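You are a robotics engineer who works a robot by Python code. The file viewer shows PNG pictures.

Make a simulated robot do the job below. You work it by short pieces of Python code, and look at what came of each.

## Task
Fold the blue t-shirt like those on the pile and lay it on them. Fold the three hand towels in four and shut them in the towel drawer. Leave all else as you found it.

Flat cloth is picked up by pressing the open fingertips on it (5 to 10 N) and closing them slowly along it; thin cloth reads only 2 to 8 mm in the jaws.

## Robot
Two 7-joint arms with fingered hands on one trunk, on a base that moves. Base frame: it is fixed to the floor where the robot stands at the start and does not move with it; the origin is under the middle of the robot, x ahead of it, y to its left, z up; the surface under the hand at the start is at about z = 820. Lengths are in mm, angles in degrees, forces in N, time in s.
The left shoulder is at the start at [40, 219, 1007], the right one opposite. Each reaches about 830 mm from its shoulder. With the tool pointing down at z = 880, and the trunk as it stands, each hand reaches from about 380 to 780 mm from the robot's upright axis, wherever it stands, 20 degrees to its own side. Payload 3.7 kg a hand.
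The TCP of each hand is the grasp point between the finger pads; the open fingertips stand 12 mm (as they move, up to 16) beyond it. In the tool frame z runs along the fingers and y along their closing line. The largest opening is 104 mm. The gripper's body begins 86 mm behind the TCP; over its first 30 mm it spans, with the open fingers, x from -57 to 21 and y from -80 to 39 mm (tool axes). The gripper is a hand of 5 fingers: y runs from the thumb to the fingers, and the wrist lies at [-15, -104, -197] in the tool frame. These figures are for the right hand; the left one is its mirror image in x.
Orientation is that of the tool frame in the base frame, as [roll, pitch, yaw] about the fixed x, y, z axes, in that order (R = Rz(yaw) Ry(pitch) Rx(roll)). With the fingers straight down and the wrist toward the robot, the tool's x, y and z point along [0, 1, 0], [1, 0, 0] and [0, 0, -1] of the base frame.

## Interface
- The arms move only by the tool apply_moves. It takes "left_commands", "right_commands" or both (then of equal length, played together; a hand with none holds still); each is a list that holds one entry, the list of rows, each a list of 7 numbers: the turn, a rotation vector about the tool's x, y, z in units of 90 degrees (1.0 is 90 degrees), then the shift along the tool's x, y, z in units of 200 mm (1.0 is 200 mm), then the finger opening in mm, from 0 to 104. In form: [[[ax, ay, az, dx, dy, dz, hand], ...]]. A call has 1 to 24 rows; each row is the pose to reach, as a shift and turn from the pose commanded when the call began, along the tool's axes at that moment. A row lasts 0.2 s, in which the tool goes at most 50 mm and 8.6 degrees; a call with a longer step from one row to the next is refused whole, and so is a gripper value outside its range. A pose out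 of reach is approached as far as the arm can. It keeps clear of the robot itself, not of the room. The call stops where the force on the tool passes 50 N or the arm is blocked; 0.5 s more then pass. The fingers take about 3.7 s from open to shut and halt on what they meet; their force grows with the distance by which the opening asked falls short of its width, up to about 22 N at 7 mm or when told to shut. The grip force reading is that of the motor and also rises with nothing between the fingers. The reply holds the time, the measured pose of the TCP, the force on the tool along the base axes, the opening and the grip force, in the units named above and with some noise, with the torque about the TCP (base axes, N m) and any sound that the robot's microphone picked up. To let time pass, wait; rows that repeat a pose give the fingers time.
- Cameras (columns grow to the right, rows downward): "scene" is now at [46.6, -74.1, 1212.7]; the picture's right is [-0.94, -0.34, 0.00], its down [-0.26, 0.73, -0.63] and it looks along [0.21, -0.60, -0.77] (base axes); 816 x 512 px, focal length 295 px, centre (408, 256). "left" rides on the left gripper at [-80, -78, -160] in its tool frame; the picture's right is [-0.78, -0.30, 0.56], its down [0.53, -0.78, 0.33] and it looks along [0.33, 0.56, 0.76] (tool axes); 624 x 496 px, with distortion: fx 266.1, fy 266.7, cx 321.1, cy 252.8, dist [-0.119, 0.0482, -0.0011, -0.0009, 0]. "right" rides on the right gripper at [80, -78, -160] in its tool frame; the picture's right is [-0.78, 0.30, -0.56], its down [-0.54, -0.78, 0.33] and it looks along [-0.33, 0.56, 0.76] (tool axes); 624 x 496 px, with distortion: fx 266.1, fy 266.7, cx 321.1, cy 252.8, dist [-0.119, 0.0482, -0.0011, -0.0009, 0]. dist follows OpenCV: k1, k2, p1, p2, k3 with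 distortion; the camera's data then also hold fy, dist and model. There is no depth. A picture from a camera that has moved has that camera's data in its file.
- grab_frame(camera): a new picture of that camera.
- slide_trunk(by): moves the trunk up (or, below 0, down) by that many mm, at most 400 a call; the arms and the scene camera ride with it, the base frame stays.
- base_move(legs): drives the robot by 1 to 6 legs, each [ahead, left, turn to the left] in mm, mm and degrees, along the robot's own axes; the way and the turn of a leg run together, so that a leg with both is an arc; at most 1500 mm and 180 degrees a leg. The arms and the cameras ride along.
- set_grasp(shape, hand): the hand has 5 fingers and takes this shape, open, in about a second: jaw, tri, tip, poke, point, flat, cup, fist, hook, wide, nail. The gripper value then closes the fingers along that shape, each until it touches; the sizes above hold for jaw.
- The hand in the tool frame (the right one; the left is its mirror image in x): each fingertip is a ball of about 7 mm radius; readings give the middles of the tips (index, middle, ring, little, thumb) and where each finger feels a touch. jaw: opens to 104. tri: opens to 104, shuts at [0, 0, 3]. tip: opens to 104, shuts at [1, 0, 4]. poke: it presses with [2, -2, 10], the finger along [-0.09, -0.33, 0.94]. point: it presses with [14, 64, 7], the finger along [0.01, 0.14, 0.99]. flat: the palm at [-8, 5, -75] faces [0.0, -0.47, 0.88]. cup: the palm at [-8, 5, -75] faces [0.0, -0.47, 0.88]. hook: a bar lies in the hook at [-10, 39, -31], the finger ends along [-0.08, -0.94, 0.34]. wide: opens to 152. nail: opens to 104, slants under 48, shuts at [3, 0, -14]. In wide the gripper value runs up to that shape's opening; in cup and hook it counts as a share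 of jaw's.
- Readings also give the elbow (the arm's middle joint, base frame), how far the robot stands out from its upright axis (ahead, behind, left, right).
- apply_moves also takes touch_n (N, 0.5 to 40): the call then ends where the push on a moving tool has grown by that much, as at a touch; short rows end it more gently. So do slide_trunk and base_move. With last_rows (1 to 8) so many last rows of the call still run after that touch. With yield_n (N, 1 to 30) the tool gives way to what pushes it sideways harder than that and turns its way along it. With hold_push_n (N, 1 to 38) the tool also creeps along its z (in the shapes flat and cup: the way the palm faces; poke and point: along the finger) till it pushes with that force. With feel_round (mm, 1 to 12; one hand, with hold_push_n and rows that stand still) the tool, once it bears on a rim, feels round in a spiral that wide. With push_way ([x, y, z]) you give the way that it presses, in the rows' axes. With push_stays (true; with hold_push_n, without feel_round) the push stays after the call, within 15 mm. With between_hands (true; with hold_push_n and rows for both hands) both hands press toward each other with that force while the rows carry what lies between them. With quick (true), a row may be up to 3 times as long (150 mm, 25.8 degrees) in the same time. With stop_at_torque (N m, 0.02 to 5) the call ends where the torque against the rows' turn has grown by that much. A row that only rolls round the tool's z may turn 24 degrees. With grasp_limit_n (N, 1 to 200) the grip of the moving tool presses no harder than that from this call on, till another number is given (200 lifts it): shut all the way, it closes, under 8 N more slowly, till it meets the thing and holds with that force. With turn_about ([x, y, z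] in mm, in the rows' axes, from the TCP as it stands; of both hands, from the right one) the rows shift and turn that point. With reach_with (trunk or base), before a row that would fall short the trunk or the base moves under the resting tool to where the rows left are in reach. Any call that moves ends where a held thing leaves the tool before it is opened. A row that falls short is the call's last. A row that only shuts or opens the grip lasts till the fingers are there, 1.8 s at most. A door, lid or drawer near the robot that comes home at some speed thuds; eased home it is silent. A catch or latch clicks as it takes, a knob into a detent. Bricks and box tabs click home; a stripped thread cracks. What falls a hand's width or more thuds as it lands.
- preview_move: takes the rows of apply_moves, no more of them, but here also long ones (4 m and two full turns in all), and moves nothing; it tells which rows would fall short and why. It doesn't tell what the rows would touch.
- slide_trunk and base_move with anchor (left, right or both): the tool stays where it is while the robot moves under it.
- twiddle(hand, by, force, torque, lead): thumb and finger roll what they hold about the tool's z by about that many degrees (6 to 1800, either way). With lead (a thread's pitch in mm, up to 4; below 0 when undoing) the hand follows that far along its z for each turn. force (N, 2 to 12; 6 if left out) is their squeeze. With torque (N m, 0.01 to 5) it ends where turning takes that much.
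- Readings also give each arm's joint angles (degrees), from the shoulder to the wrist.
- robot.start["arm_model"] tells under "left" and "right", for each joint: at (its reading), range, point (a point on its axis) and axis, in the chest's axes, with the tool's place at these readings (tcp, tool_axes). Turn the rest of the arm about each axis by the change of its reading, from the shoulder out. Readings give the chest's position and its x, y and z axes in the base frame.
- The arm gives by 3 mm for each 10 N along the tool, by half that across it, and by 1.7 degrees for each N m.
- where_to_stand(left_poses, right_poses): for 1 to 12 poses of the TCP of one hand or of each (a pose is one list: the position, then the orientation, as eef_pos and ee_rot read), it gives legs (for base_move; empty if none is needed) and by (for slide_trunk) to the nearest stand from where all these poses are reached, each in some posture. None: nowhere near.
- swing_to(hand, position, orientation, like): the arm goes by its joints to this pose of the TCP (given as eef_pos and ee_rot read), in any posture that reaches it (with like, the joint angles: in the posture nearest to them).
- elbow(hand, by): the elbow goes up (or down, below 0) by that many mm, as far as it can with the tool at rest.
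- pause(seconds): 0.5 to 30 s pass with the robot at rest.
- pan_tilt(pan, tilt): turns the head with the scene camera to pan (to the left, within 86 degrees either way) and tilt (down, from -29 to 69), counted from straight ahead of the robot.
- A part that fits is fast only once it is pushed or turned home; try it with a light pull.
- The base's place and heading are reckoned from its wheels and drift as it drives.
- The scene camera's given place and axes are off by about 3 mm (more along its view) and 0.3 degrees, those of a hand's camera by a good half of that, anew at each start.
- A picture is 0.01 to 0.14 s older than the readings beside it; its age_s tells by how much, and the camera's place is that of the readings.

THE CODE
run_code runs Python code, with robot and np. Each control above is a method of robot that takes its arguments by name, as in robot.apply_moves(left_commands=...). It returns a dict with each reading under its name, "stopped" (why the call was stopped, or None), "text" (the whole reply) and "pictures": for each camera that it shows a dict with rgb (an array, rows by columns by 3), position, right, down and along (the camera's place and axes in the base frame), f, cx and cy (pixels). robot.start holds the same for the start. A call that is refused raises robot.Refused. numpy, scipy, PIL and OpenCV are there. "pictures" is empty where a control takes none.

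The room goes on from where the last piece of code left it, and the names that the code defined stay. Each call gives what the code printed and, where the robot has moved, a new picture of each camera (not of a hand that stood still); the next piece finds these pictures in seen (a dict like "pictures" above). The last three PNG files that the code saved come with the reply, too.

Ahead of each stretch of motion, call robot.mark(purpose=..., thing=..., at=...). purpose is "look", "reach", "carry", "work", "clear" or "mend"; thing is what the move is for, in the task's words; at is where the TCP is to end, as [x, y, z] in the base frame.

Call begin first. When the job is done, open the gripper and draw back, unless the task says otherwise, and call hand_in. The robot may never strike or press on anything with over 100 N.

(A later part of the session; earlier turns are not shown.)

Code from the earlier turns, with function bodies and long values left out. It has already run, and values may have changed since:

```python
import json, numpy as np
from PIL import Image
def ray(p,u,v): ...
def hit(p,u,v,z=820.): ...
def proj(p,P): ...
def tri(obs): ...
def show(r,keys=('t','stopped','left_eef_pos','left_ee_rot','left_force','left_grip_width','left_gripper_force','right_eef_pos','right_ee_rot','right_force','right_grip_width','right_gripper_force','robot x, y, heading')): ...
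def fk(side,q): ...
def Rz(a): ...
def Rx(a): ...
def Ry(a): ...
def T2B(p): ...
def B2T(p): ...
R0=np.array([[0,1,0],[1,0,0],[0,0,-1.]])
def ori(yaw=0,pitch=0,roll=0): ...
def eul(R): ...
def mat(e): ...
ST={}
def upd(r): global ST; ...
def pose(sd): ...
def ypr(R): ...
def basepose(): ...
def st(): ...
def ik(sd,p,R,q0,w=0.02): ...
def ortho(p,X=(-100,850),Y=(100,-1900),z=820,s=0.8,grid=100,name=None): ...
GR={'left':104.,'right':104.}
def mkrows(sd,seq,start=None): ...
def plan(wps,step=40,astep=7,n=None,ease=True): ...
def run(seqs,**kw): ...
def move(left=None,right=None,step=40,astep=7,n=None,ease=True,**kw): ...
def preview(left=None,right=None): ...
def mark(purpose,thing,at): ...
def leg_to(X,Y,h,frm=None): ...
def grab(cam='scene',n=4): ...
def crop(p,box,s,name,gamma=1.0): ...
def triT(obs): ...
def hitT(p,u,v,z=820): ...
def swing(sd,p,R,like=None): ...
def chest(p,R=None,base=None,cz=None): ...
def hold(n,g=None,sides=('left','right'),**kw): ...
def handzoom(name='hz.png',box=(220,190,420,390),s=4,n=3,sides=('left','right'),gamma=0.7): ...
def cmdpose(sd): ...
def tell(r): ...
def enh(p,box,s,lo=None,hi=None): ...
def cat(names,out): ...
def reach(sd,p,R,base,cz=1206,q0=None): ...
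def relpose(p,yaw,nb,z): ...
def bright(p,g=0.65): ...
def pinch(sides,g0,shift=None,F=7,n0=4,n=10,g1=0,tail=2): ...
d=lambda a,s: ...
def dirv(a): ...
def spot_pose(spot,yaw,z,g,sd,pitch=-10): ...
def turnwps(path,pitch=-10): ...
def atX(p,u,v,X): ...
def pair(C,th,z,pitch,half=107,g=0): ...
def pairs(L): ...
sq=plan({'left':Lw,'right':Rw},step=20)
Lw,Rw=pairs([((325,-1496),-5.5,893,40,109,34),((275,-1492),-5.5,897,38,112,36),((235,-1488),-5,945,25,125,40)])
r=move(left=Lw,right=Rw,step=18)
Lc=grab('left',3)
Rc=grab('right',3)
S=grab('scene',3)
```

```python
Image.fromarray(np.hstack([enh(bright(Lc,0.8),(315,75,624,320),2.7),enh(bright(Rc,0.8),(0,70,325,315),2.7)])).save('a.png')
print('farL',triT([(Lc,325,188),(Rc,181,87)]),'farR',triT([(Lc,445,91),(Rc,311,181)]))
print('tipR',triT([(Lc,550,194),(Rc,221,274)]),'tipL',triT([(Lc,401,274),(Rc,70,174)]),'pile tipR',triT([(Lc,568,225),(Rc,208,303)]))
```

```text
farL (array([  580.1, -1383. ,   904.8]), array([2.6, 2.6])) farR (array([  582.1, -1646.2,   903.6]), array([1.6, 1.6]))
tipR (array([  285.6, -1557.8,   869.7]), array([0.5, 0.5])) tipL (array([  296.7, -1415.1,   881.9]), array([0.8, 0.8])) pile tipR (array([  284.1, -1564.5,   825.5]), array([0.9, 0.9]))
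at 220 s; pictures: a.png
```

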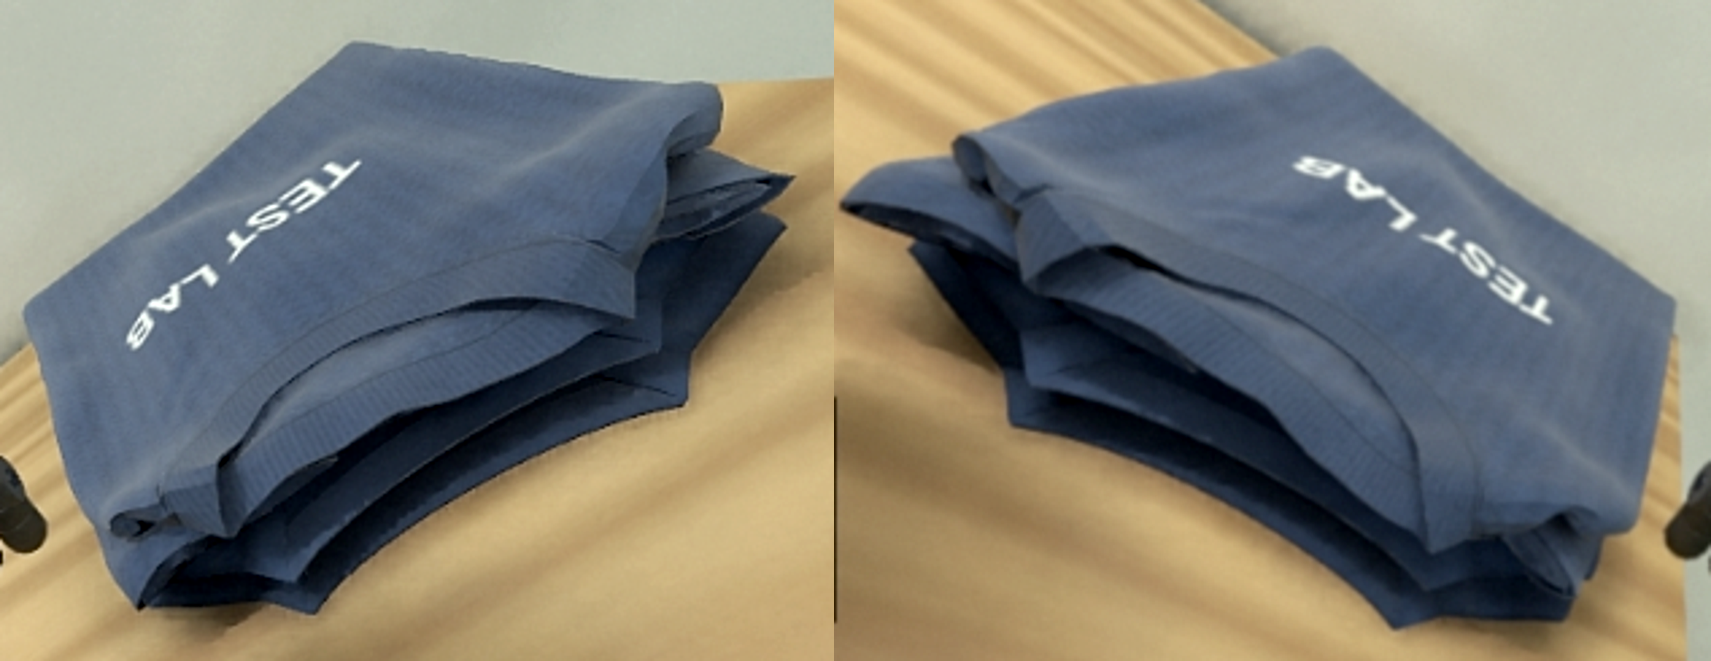

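```python
mark('reach','white hand towel',[120,-200,1000])
nb=(-360,-400,0)
r=upd(robot.base_move(legs=[leg_to(-330,-1250,0)])); tell(r)
b=basepose()
r=move(left=[([b[0]+470,b[1]+330,1040],ori(-10,5),60)],right=[([b[0]+470,b[1]-330,1040],ori(10,5),60)]); st()
r=upd(robot.base_move(legs=[leg_to(*nb)])); tell(r); st()
S=grab('scene',6);ortho(S,X=(-100,850),Y=(100,-900),s=1.3,name='o.png');
```

```text
t 224.8 stop None base [ -329.7 -1249.      0.1] chest z 1205.6
  left [ 140.1 -918.3 1039.2] [-9.8  5.  -0. ] F [-0.1 -0.  -0.4] w 58.6 gf 0.1 jaw q [48, 76, -38, 119, 67, -66, 30] elb [-215.2 -723.5 1160. ]
  right [  140.7 -1578.6  1040. ] [10.3  5.  -0.1] F [0.  0.1 0.1] w 58.9 gf 0.1 jaw q [44, 75, -33, 119, 67, -68, 29] elb [ -213.7 -1771.2  1152.1]
t 229.8 stop None base [-353.7 -403.5   -0.1] chest z 1205.7
  left [ 116.7  -74.2 1039.4] [-9.8  5.   0.1] F [-0.2  0.2 -0.2] w 58.6 gf 0.1 jaw q [48, 76, -38, 119, 67, -66, 30] elb [-238.7  120.9 1159.8]
  right [ 116.9 -734.  1039.7] [10.2  5.   0. ] F [0.2 0.1 0.1] w 58.9 gf 0.0 jaw q [44, 75, -33, 119, 67, -68, 29] elb [-237.5 -926.  1152. ]
at 230 s; pictures: scene, right, left, o.png
```

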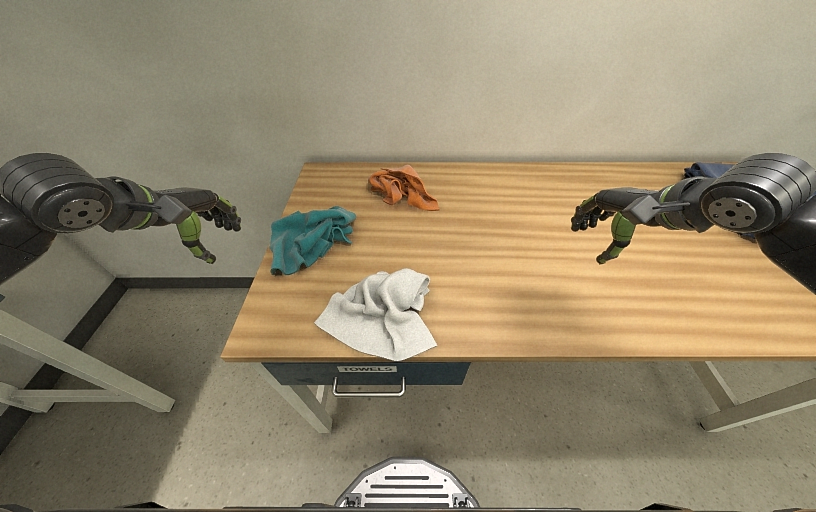

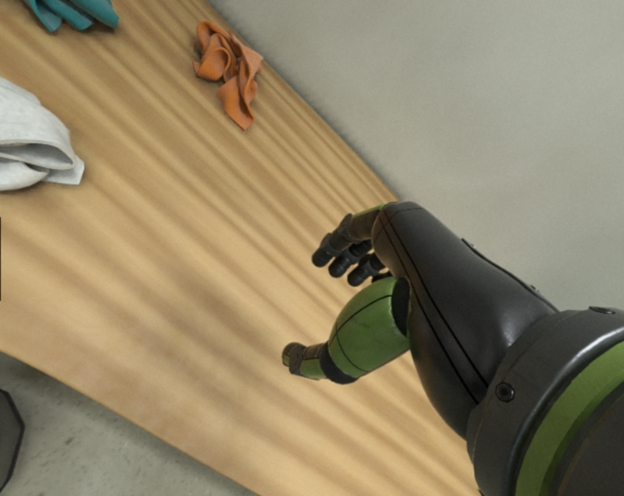

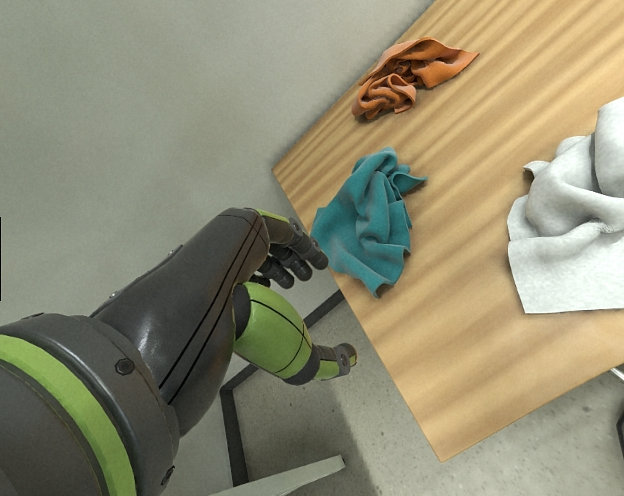

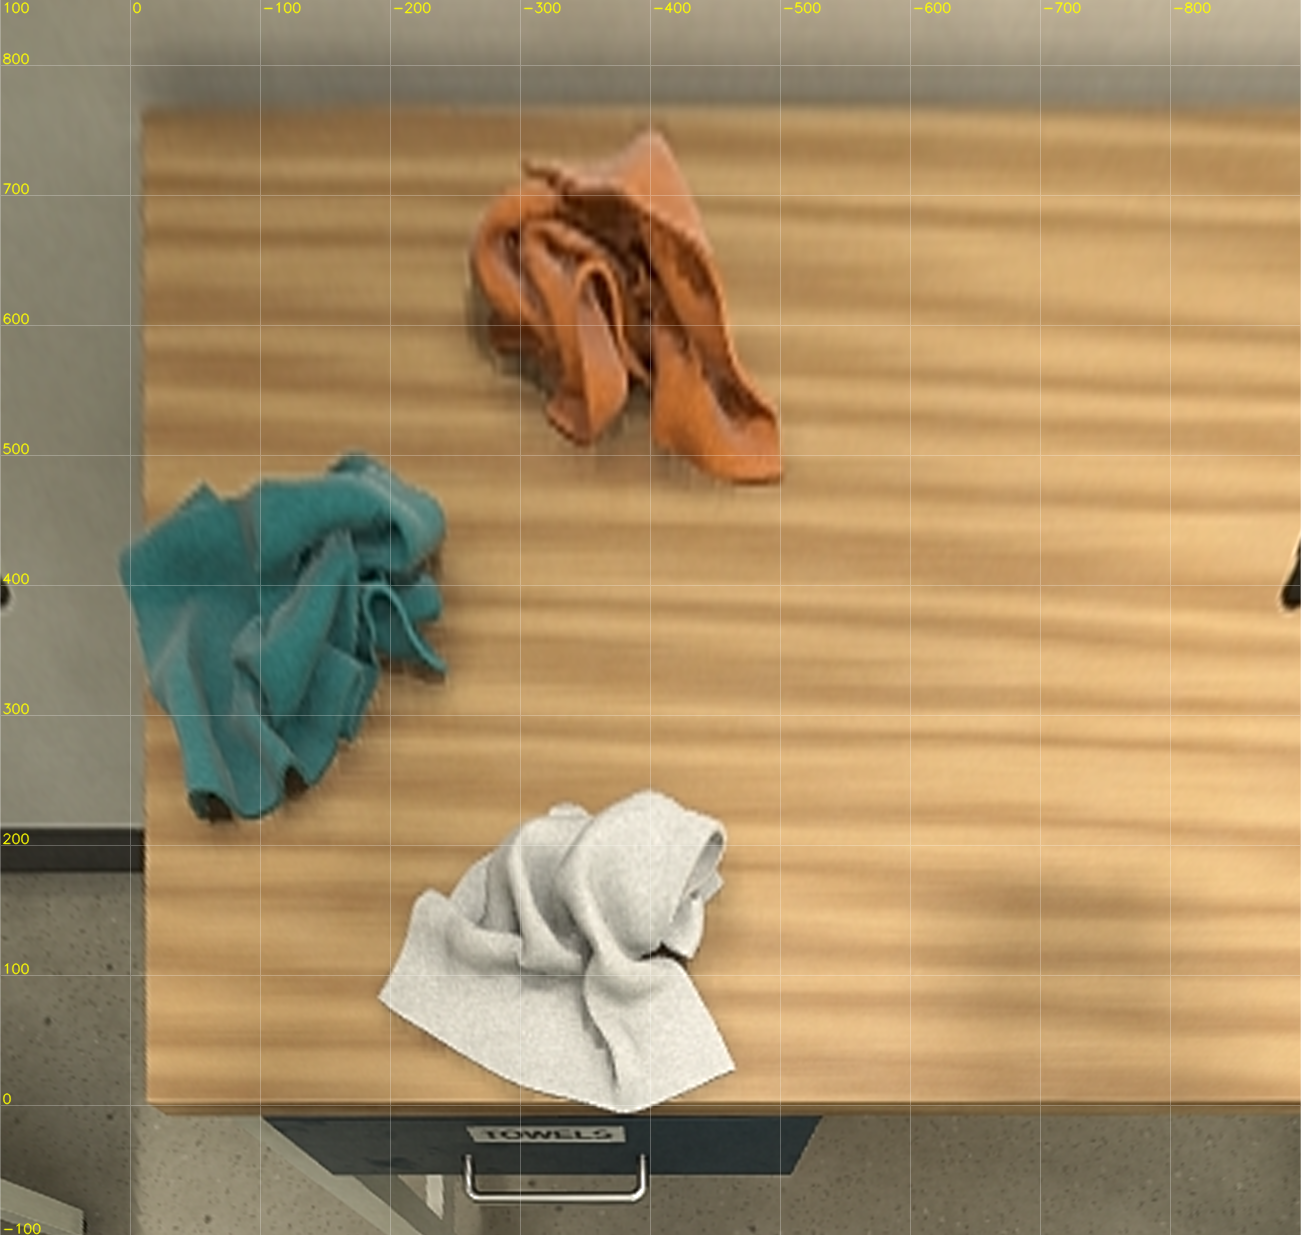

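```python
mark('reach','white hand towel',[107,-235,836])
r=move(left=[([112,-190,960],ori(-18),50),([107,-235,895],ori(-20),50)],right=[([70,-520,950],ori(22),50),([47,-436,890],ori(25),50)]); st()
Lc=grab('left',3);Rc=grab('right',3)
ortho(Lc,X=(-30,260),Y=(-150,-420),z=825,s=2.9,grid=50,name='a.png');ortho(Rc,X=(-60,230),Y=(-250,-520),z=821,s=2.9,grid=50,name='b.png')
cat(['a.png','b.png'],'ab.png')
```

```text
t 232.9 stop None base [-353.7 -403.5   -0.1] chest z 1205.7
  left [ 107.1 -234.   895.6] [-19.8   0.1  -0.2] F [-0.3  0.2 -0.3] w 49.9 gf 0.0 jaw q [41, 50, -53, 119, 40, -71, 39] elb [-162.6   47.9 1050.9]
  right [  47.6 -435.1  889.6] [25.2 -0.  -0.1] F [-0.  -0.1 -0.2] w 50.5 gf 0.1 jaw q [42, 30, -64, 124, 25, -86, 49] elb [-115.1 -764.7 1001.9]
at 233 s; pictures: scene, right, left, ab.png
```

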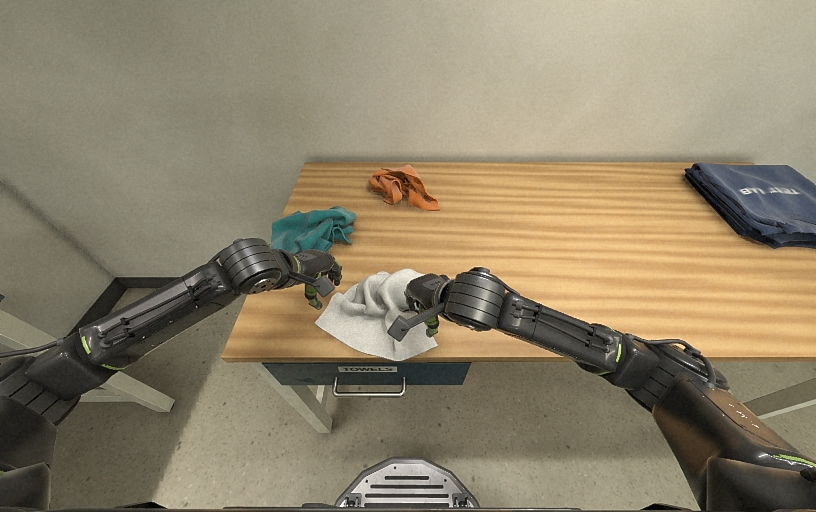

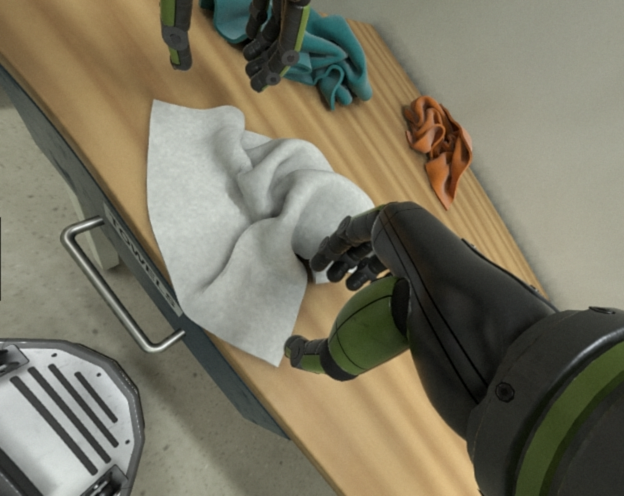

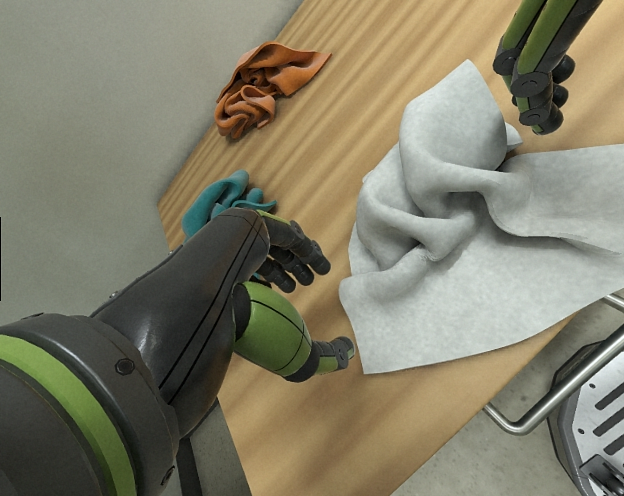

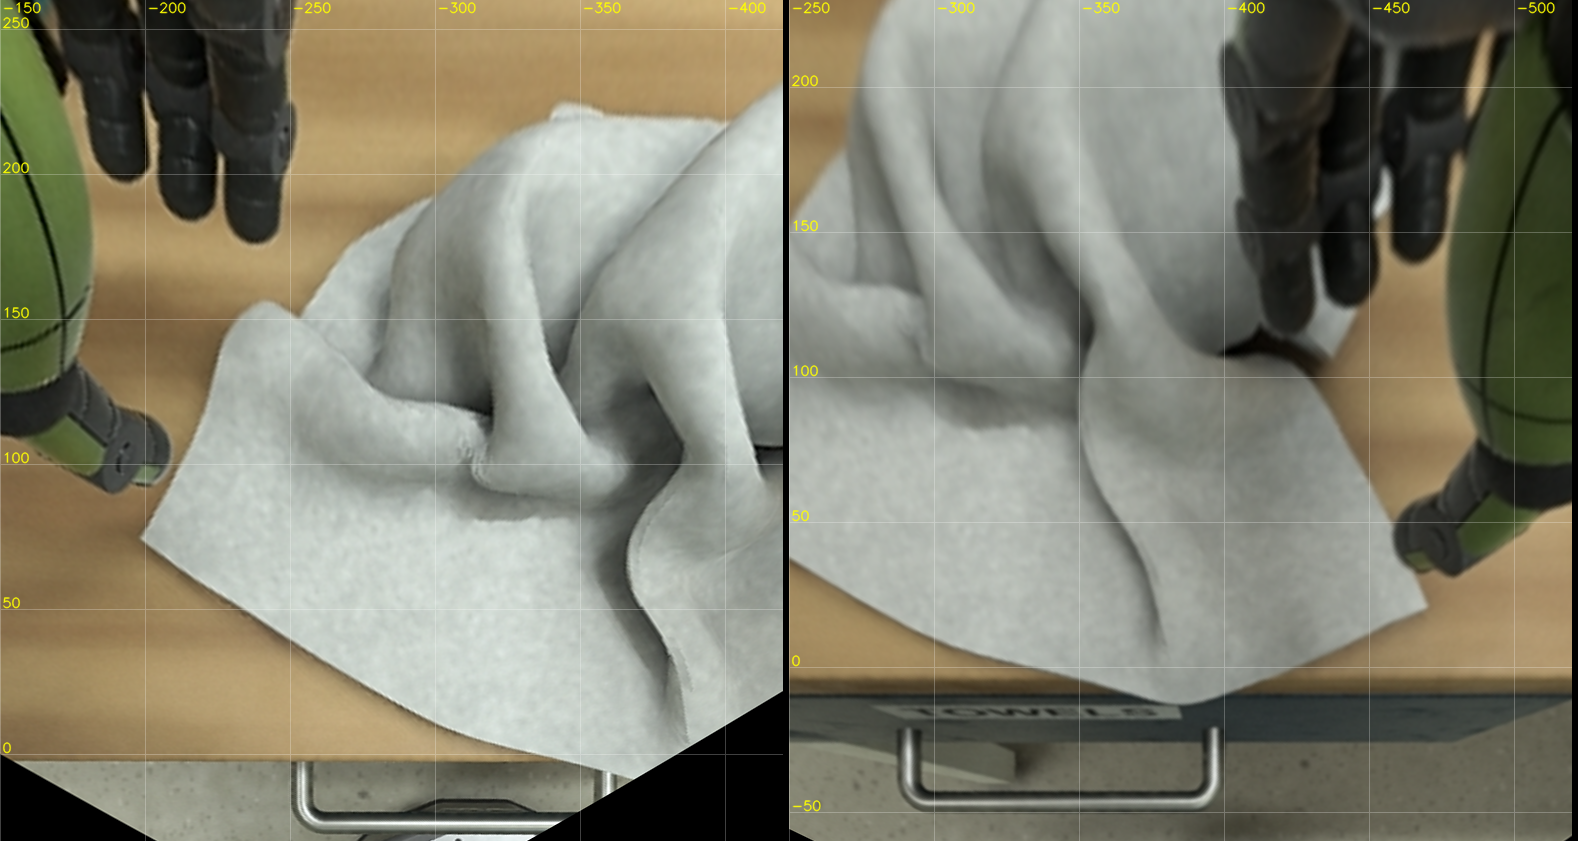

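```python
DRp=dict(L=Lc,R=Rc,S=S)
print('handle',triT([(Rc,68,236),(S,335.5,393.5)]),triT([(Rc,152,347),(S,402.5,393.5)]),triT([(Rc,68,236),(Lc,515,428)]))
print('posts',triT([(Rc,102,219),(Lc,487,407)]),triT([(Rc,182,333),(S,403,378)]))
print('front bottom right',triT([(Rc,289,438),(S,462,385)]))
r=move(left=[([96,-236,842],ori(-29),48)],right=[([47,-436,838],ori(23),48)],n=4)
r=pinch(('left','right'),48,n=11,n0=4,F=7); st()
print(ST['left_fingertips'],ST['right_fingertips'])
handzoom(n=2,gamma=1)
```

```text
handle (array([ -36.5, -240.5,  703.6]), array([3.2, 3.2])) (array([ -38.4, -391.4,  716.8]), array([0., 0.])) (array([ -37.8, -242.1,  700.3]), array([0.5, 0.5]))
posts (array([  -6.9, -241.2,  713.7]), array([3., 3.])) (array([ -10.2, -395.1,  734.6]), array([2.7, 2.7]))
front bottom right (array([ -27. , -519.7,  804. ]), array([22., 22.]))
pressed [('left', array([  96.6, -236. ,  840.5]), [0.5, 0.4, 4.9]), ('right', array([  47.4, -436.5,  832.1]), [-1.3, -0.3, 6.7])]
  >> stopped in row 13 (left hand): the held thing left the tool; the commanded pose is now the measured one
t 241.4 stop stopped in row 13 (left hand): the held thing left the tool; the commanded pose is now the measured one base [-353.7 -403.5   -0.1] chest z 1205.8
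  left [  98.1 -236.   839.9] [-29.2   0.4  -0.1] F [ 0.3 -0.5  5.2] w 0.0 gf 0.0 jaw q [36, 51, -56, 114, 40, -58, 28] elb [-179.5   51.  1040. ]
  right [  47.7 -436.1  832.3] [22.8  0.4  0. ] F [-0.1 -0.4  2.7] w 8.1 gf 22.4 jaw q [36, 30, -66, 119, 17, -78, 51] elb [-140.8 -764.3  980.9]
[[-6.0, 7.8, 3.8], [11.4, 4.6, 3.6], [27.7, 0.5, 1.5], [43.4, 3.6, -11.7], [-0.6, -3.9, 2.9]] [[5.2, 12.8, 4.6], [-10.8, 11.3, 3.4], [-28.3, 7.3, -0.4], [-41.6, 8.9, -11.8], [0.3, -3.4, 0.2]]
at 241 s; pictures: scene, right, left, hz.png
```

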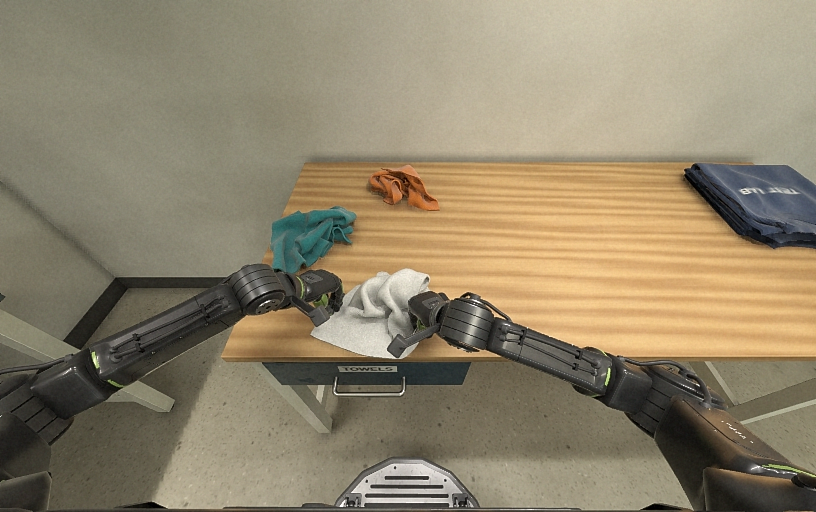

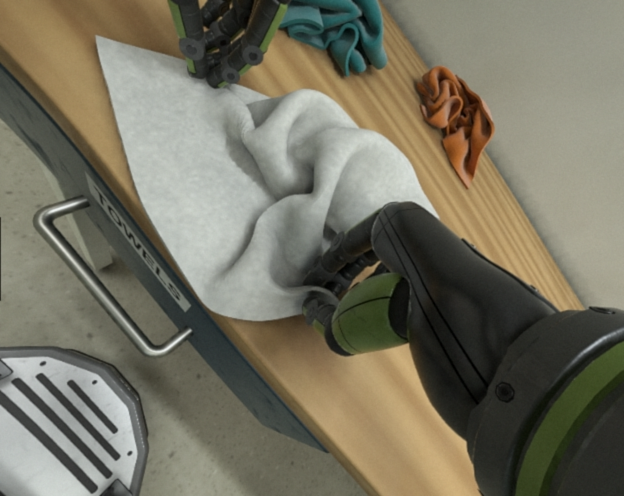

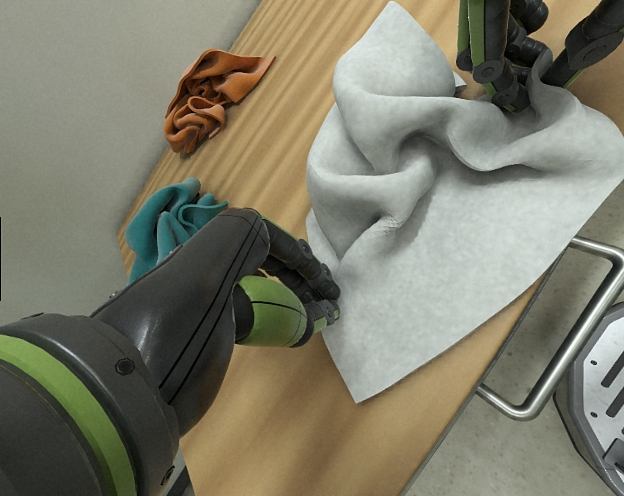

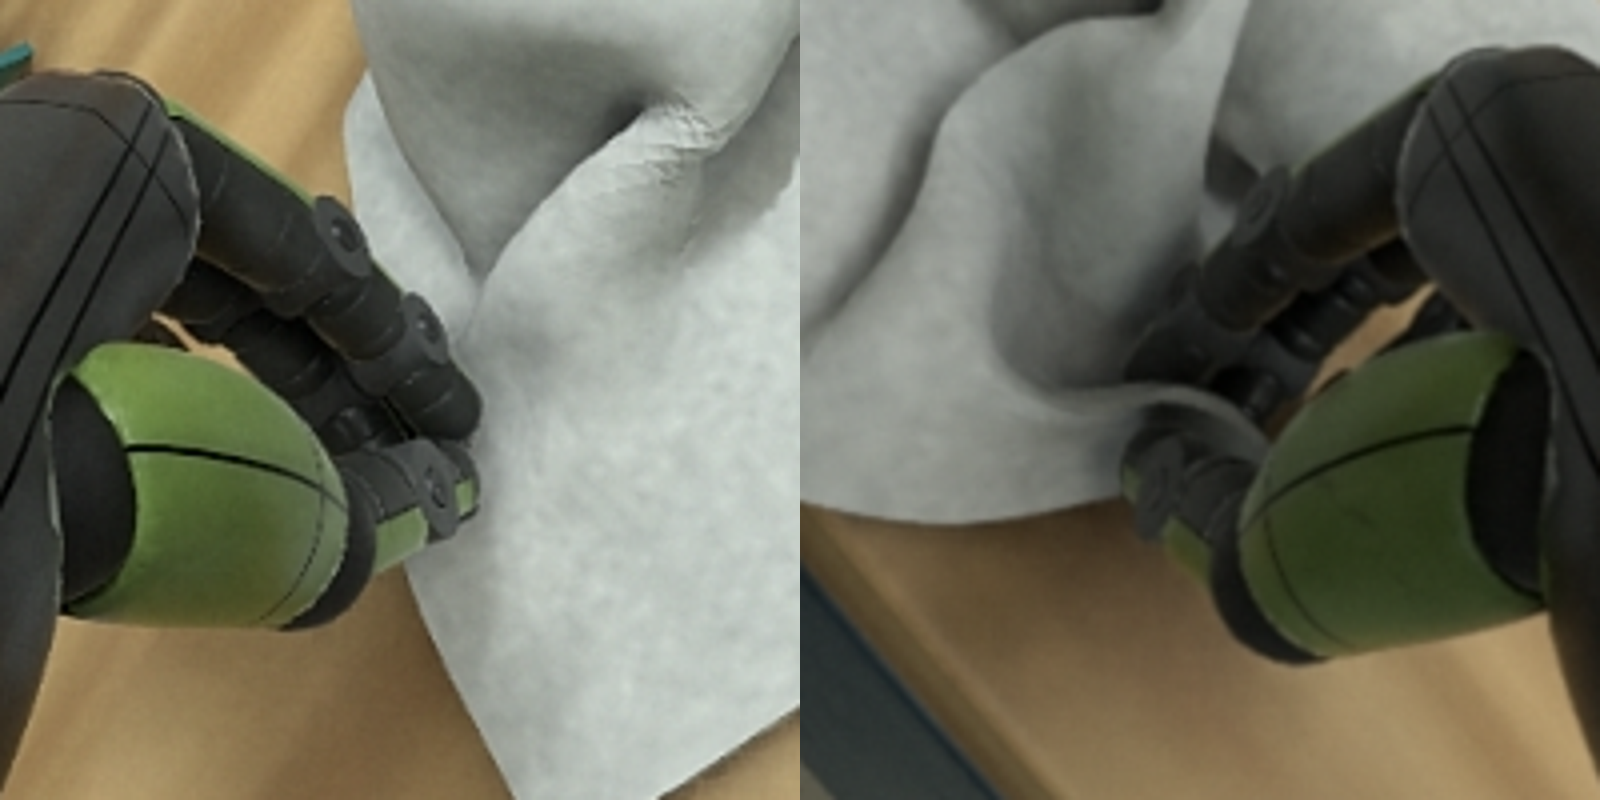

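```python
Lc=seen['left']; C1=hitT(Lc,358,403,825); e1=hitT(Lc,450,349,825); e2=hitT(Lc,328,345,825); print(C1,e1,e2)
t=(e1-C1)[:2];t/=np.linalg.norm(t); n=np.array([-t[1],t[0]]); print(t,n)
yaw=np.degrees(np.arctan2(n[1],n[0]))-28
th=C1[:2]+18*t+11*n; c=th+31*dirv(yaw); print(yaw,th,c,th+62*dirv(yaw))
mark('mend','white hand towel',[*c,836])
GR['left']=0
r=move(left=[([94,-235,856],ori(-33),10),([*c,858],ori(yaw,1.5),48),([*c,841],ori(yaw,1.5),48)],n=10)
r=pinch(('left',),48,n=11,n0=3,F=7); st()
print(ST['left_fingertips'],ST['right_fingertips'])
handzoom(n=2,gamma=1)
```

```text
[  44.9 -196.   825. ] [  17.6 -259.6  825. ] [  87.4 -210.6  825. ]
[-0.4 -0.9] [ 0.9 -0.4]
-51.218274709330586 [  47.9 -216.9] [  67.3 -241.1] [  86.7 -265.2]
pressed [('left', array([  67.1, -240.9,  836.8]), [-0.4, 0.7, 5.4])]
t 248.5 stop None base [-353.7 -403.5   -0.1] chest z 1206.2
  left [  68.1 -242.2  835.8] [-51.2   1.8   0.3] F [ 0.5 -0.6  7.4] w 10.5 gf 22.0 jaw q [37, 56, -60, 113, 59, -48, 0] elb [-188.2   68.3 1058.1]
  right [  47.4 -436.   832.4] [22.9  0.4  0. ] F [-0.   0.3  2.7] w 7.8 gf 21.8 jaw q [36, 30, -66, 119, 17, -78, 51] elb [-140.8 -764.3  980.9]
[[-7.8, 12.7, 4.0], [11.0, 11.1, 0.7], [26.9, 14.0, -0.6], [43.4, 10.8, -11.9], [-0.8, -3.8, 0.1]] [[5.2, 12.8, 4.6], [-10.8, 11.3, 3.4], [-28.2, 6.5, 0.1], [-41.6, 8.9, -11.8], [0.3, -3.4, 0.2]]
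at 248 s; pictures: scene, left, hz.png
```

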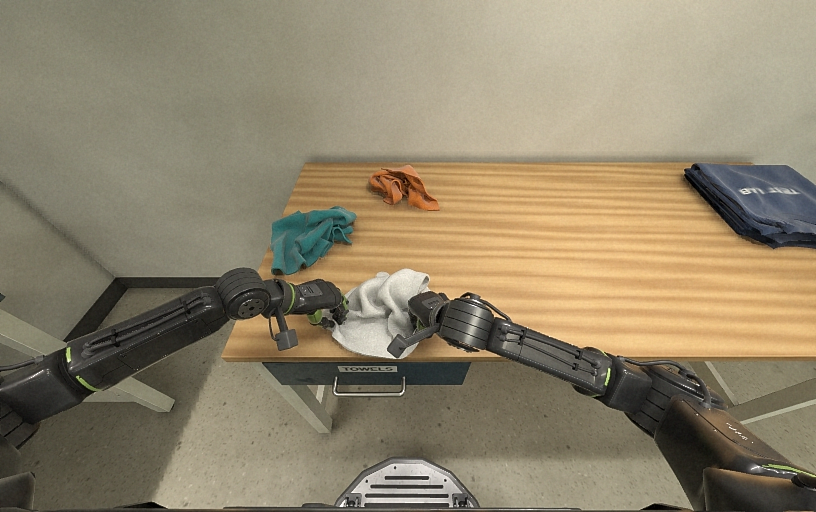

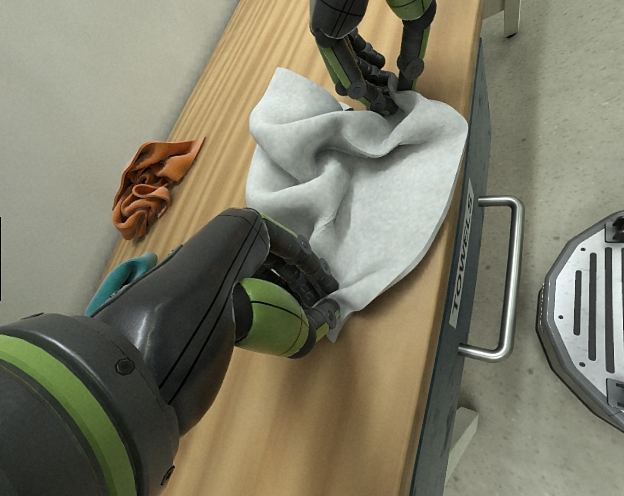

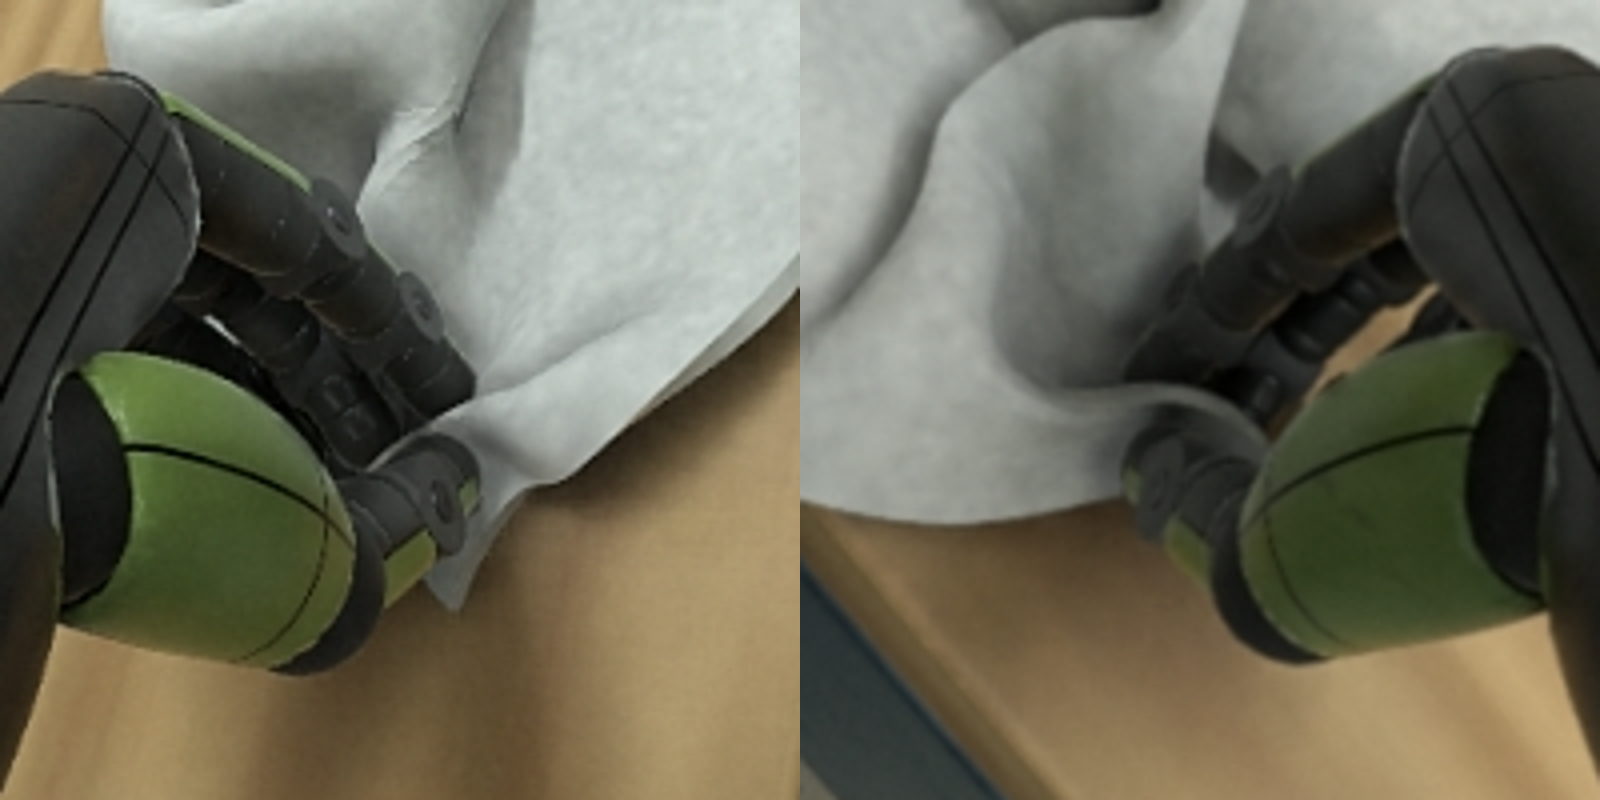

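```python
def pair2(C,th,z,pitch,half,offs=(0,0),g=0,dz=0):
    c=np.array(C,float); n=dirv(th+90)
    RR=[Rz(th)@Ry(-pitch)@Rz(o)@R0 for o in offs]
    return ([*(c+half*n),z+dz],RR[0],g),([*(c-half*n),z-dz],RR[1],g)
def pairs2(L,**kw):
    P=[pair2(*a,**kw) for a in L]; return [p[0] for p in P],[p[1] for p in P]
def go(Lw=None,Rw=None,step=35,astep=7,n=None,**kw):
    wps={sd:w for sd,w in (('left',Lw),('right',Rw)) if w is not None}
    sq=plan(wps,step=step,astep=astep,n=n)
    N=len(next(iter(sq.values()))); idx=list(range(N)) if N<=24 else list(np.linspace(0,N-1,24).round().astype(int))
    r=robot.preview_move(**{sd+'_commands':[mkrows(sd,[s[i] for i in idx])] for sd,s in sq.items()})
    if not r['text'].startswith('every row'):
        print('NOT RUN:',' / '.join(l for l in r['text'].split('\n') if 'fingertips' not in l)); return None
    return run(sq,**kw)
mark('carry','white hand towel',[190,-260,1330])
Lw,Rw=pairs2([((70,-342),-4,900,3,103),((110,-350),0,1030,15,112),((160,-365),0,1200,32,114),((190,-375),0,1330,42,114)],offs=(-30,4))
r=go(Lw,Rw,step=40); st()
```

```text
t 252.9 stop None base [-353.7 -403.5   -0.1] chest z 1207.1
  left [ 193.  -262.2 1325.6] [-37.8  34.7  24. ] F [-0.2 -0.1 -0.8] w 6.8 gf 21.7 jaw q [87, 38, -40, 112, 49, -82, 19] elb [ -53.6   -0.4 1209. ]
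  right [ 190.  -489.2 1328.8] [ 5.4 42.  -3.6] F [ 0.3  0.1 -0.8] w 3.4 gf 21.7 jaw q [84, 18, -39, 113, 20, -103, 42] elb [  -8.1 -710.4 1191. ]
at 253 s; pictures: scene, right, left
```

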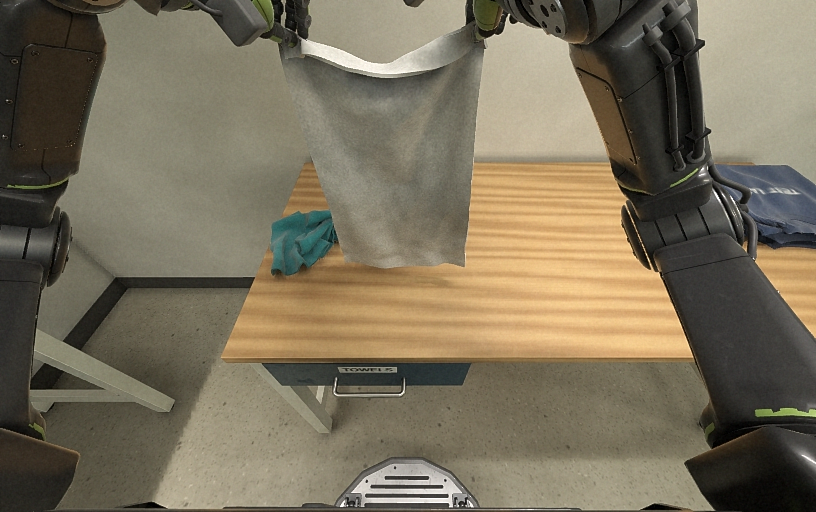

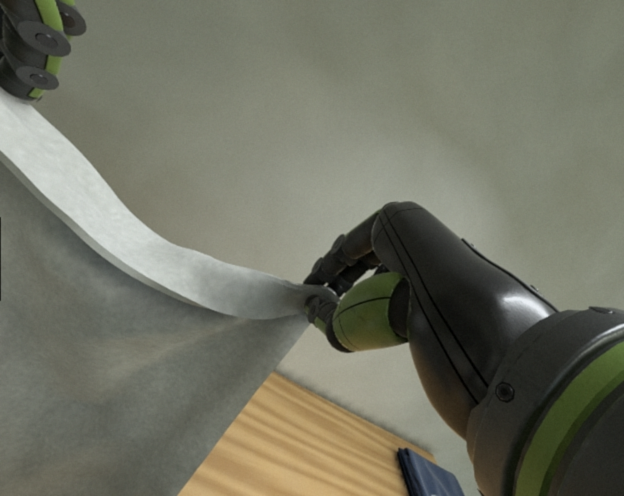

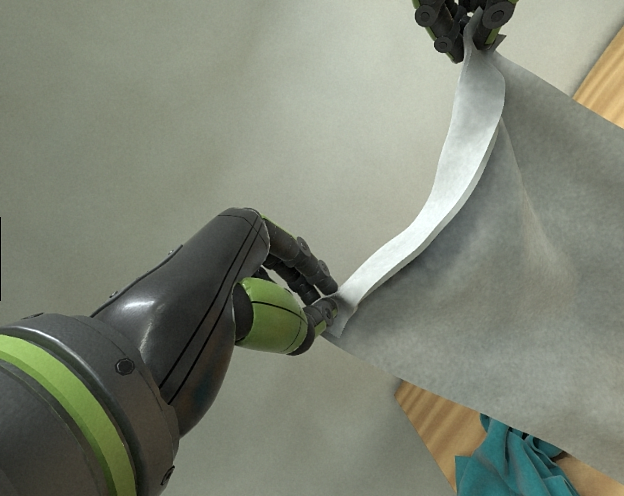

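```python
S=grab('scene',3)
for X in (190,210,230,250): print(X,atX(S,345,260,X),atX(S,465,265.5,X))
print(atX(S,280,50,195),atX(S,485,45,195),atX(S,385,78,195))
crop(S,(250,0,520,300),4,'a.png')
```

```text
190 [ 190.  -259.8  912.7] [ 190.  -534.5  893.5]
210 [ 210.  -253.3  889.8] [ 210.  -540.6  869.7]
230 [ 230.  -246.9  866.9] [ 230.  -546.6  845.9]
250 [ 250.  -240.4  844.1] [ 250.  -552.6  822.1]
[ 195.  -239.8 1312.4] [ 195.  -499.2 1317.8] [ 195.  -371.3 1280.6]
at 255 s; pictures: a.png
```

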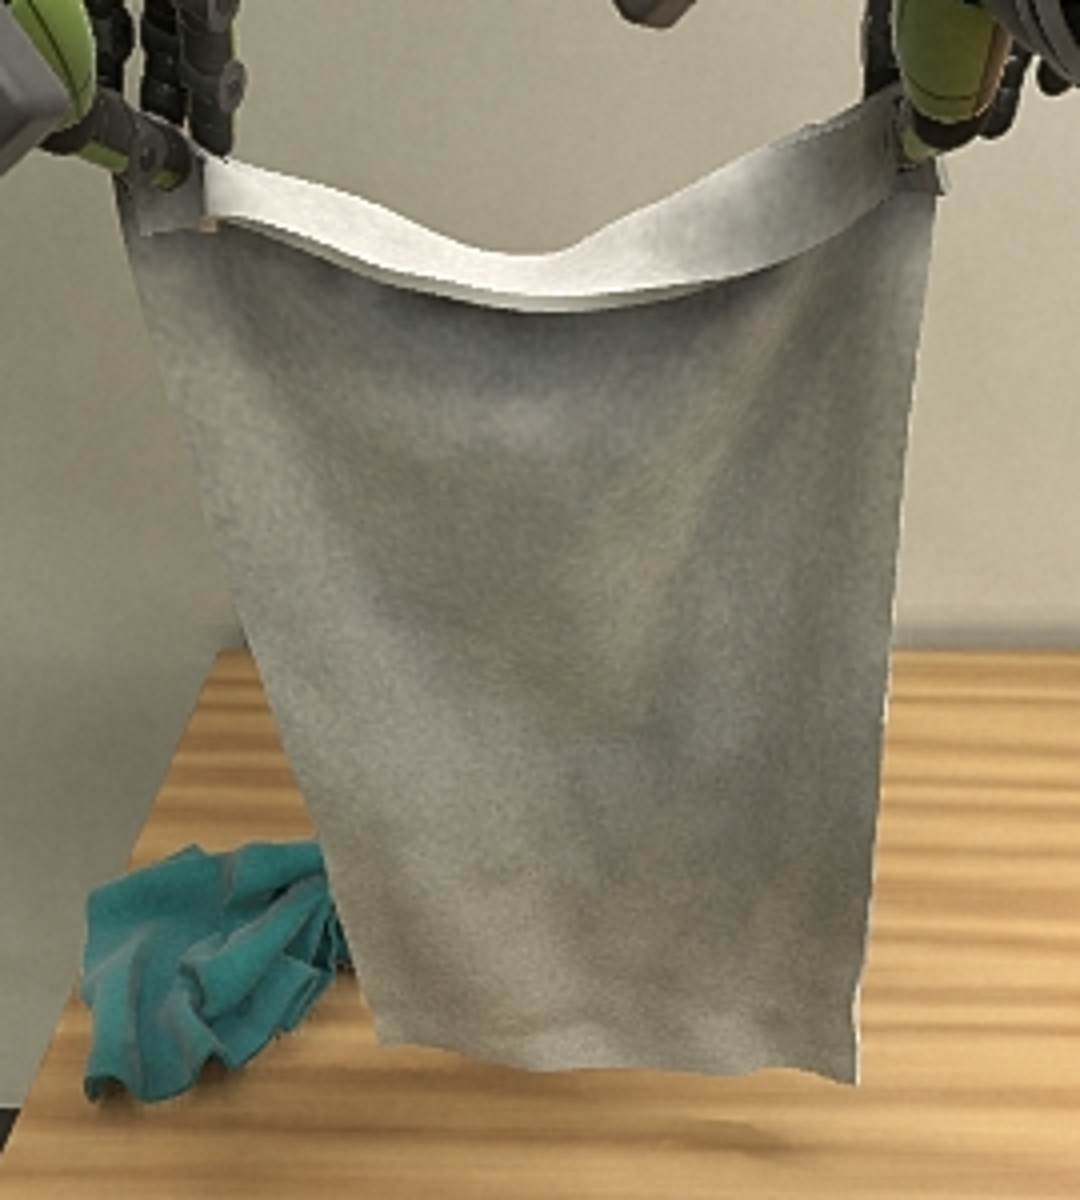

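```python
mark('work','white hand towel',[135,-965,850])
r=upd(robot.base_move(legs=[leg_to(-335,-1080,0)])); tell(r); st()
Yc=-1075;X0=75
L=[((X0-45,Yc),0,1300,45,118),((X0+5,Yc),0,1262,42,118),((X0+70,Yc),0,1203,36,118),((X0+165,Yc),0,1108,26,118),((X0+255,Yc),0,1012,16,118)]
Lw,Rw=pairs2(L,offs=(-30,4),dz=3)
r=go(Lw,Rw,step=30); st()
S=grab('scene',3);ortho(S,X=(-50,550),Y=(-750,-1450),s=1.6,name='o.png');
```

```text
t 258.9 stop None base [ -331.4 -1082.6    -0.1] chest z 1207.1
  left [ 214.2 -948.4 1326. ] [-37.8  34.7  24.1] F [-0.1  0.  -0.5] w 6.8 gf 22.2 jaw q [87, 38, -40, 112, 49, -82, 19] elb [ -32.7 -683.1 1209.1]
  right [  211.5 -1174.9  1328.8] [ 5.4 42.1 -3.4] F [ 0.2 -0.2 -0.7] w 3.4 gf 22.1 jaw q [84, 18, -40, 113, 20, -103, 42] elb [   13.8 -1392.5  1191.1]
NOT RUN: left hand would fall short: row 7, 8, 9 (row 7: joint 4 at its end (1 is at the shoulder); short by 9.0 mm and 1.0 degrees; another posture of the arm reaches the last pose; with reach_with the robot looks for a place from which the rows are in reach) / right hand would fall short: row 7, 8, 9 (row 7: joint 4, 6 at its end (1 is at the shoulder); short by 14.0 mm and 1.0 degrees; another posture of the arm reaches the last pose; with reach_with the robot looks for a place from which the rows are in reach)
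t 258.9 stop None base [ -331.4 -1082.6    -0.1] chest z 1207.1
  left [ 214.2 -948.4 1326. ] [-37.8  34.7  24.1] F [-0.1  0.  -0.5] w 6.8 gf 22.2 jaw q [87, 38, -40, 112, 49, -82, 19] elb [ -32.7 -683.1 1209.1]
  right [  211.5 -1174.9  1328.8] [ 5.4 42.1 -3.4] F [ 0.2 -0.2 -0.7] w 3.4 gf 22.1 jaw q [84, 18, -40, 113, 20, -103, 42] elb [   13.8 -1392.5  1191.1]
at 260 s; pictures: scene, right, left, o.png
```

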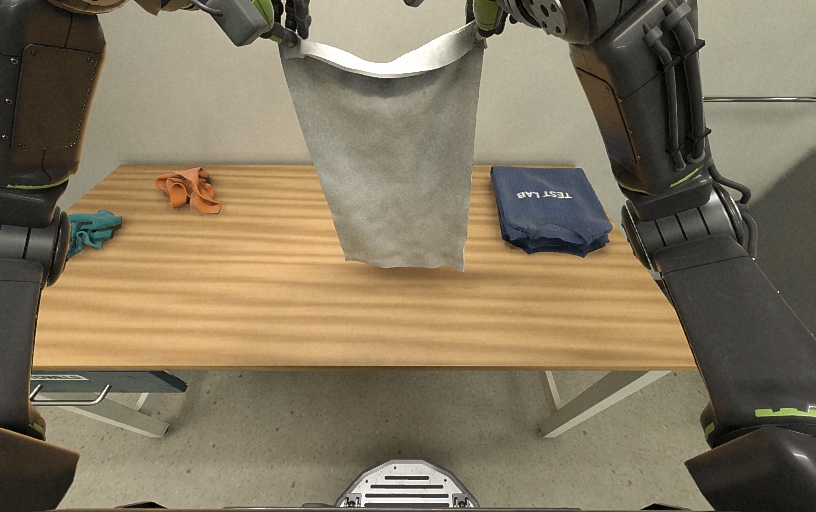

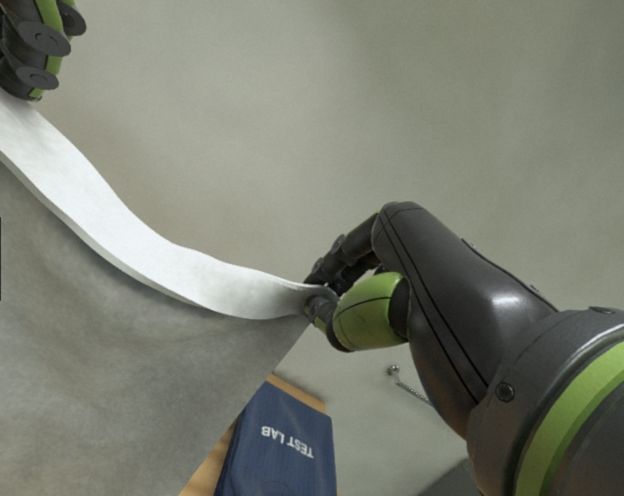

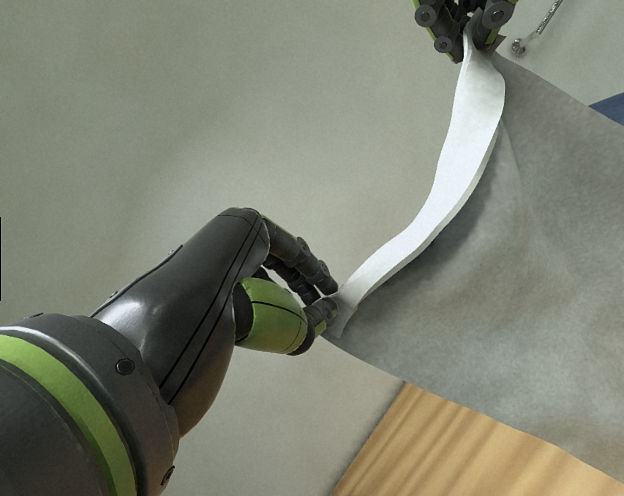

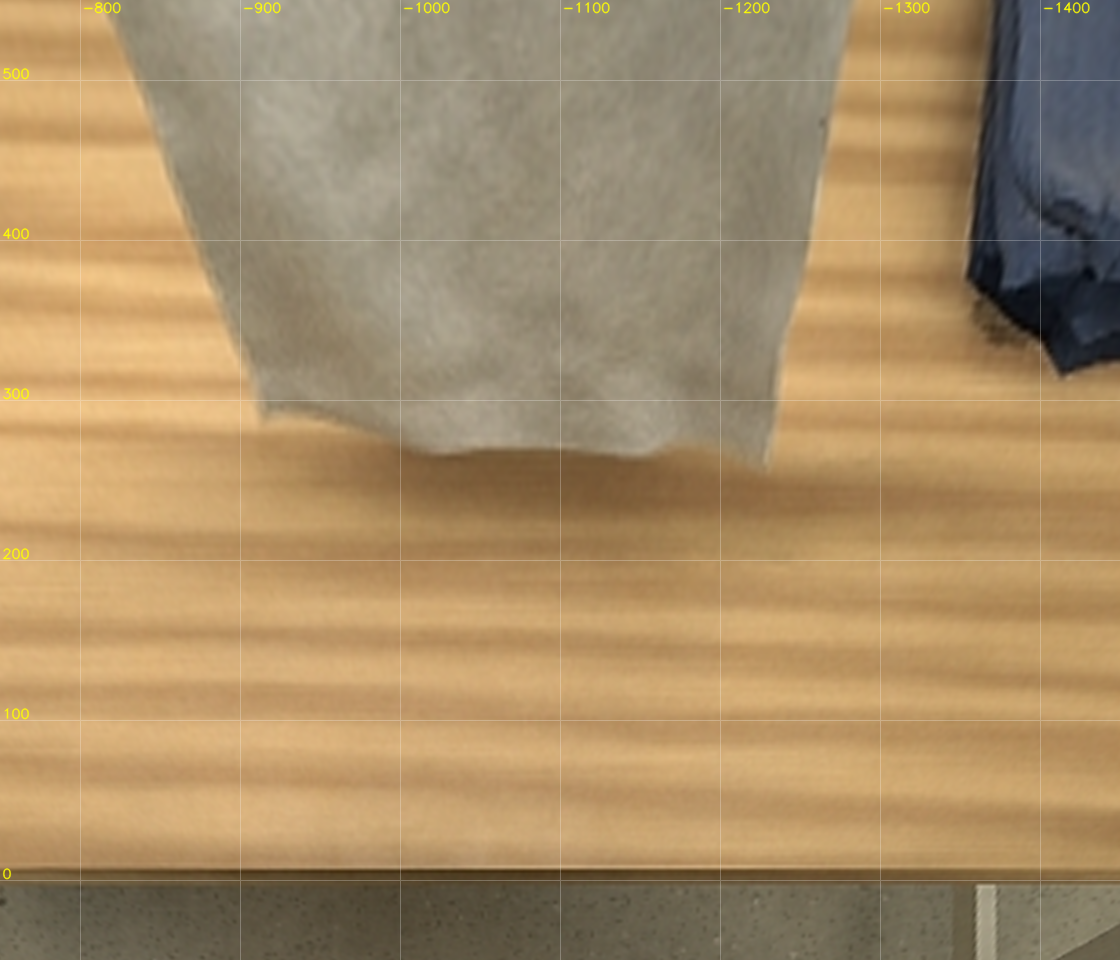

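```python
import inspect
print(basepose(), pose('left'), pose('right'), GR)
p=grab('scene',3)
from PIL import Image
Image.fromarray(p['rgb']).resize((1632,1024)).save('s.png')
```

```text
[ -331.4 -1082.6    -0.1] (array([ 214.2, -948.4, 1326. ]), array([[ 0.4,  0.6,  0.7],
       [ 0.9, -0.5,  0. ],
       [ 0.3,  0.6, -0.8]])) (array([  211.5, -1174.9,  1328.8]), array([[-0.1,  0.7,  0.7],
       [ 1. ,  0.1,  0. ],
       [-0. ,  0.7, -0.7]])) {'left': 0.0, 'right': 0.0}
at 262 s; pictures: s.png
```

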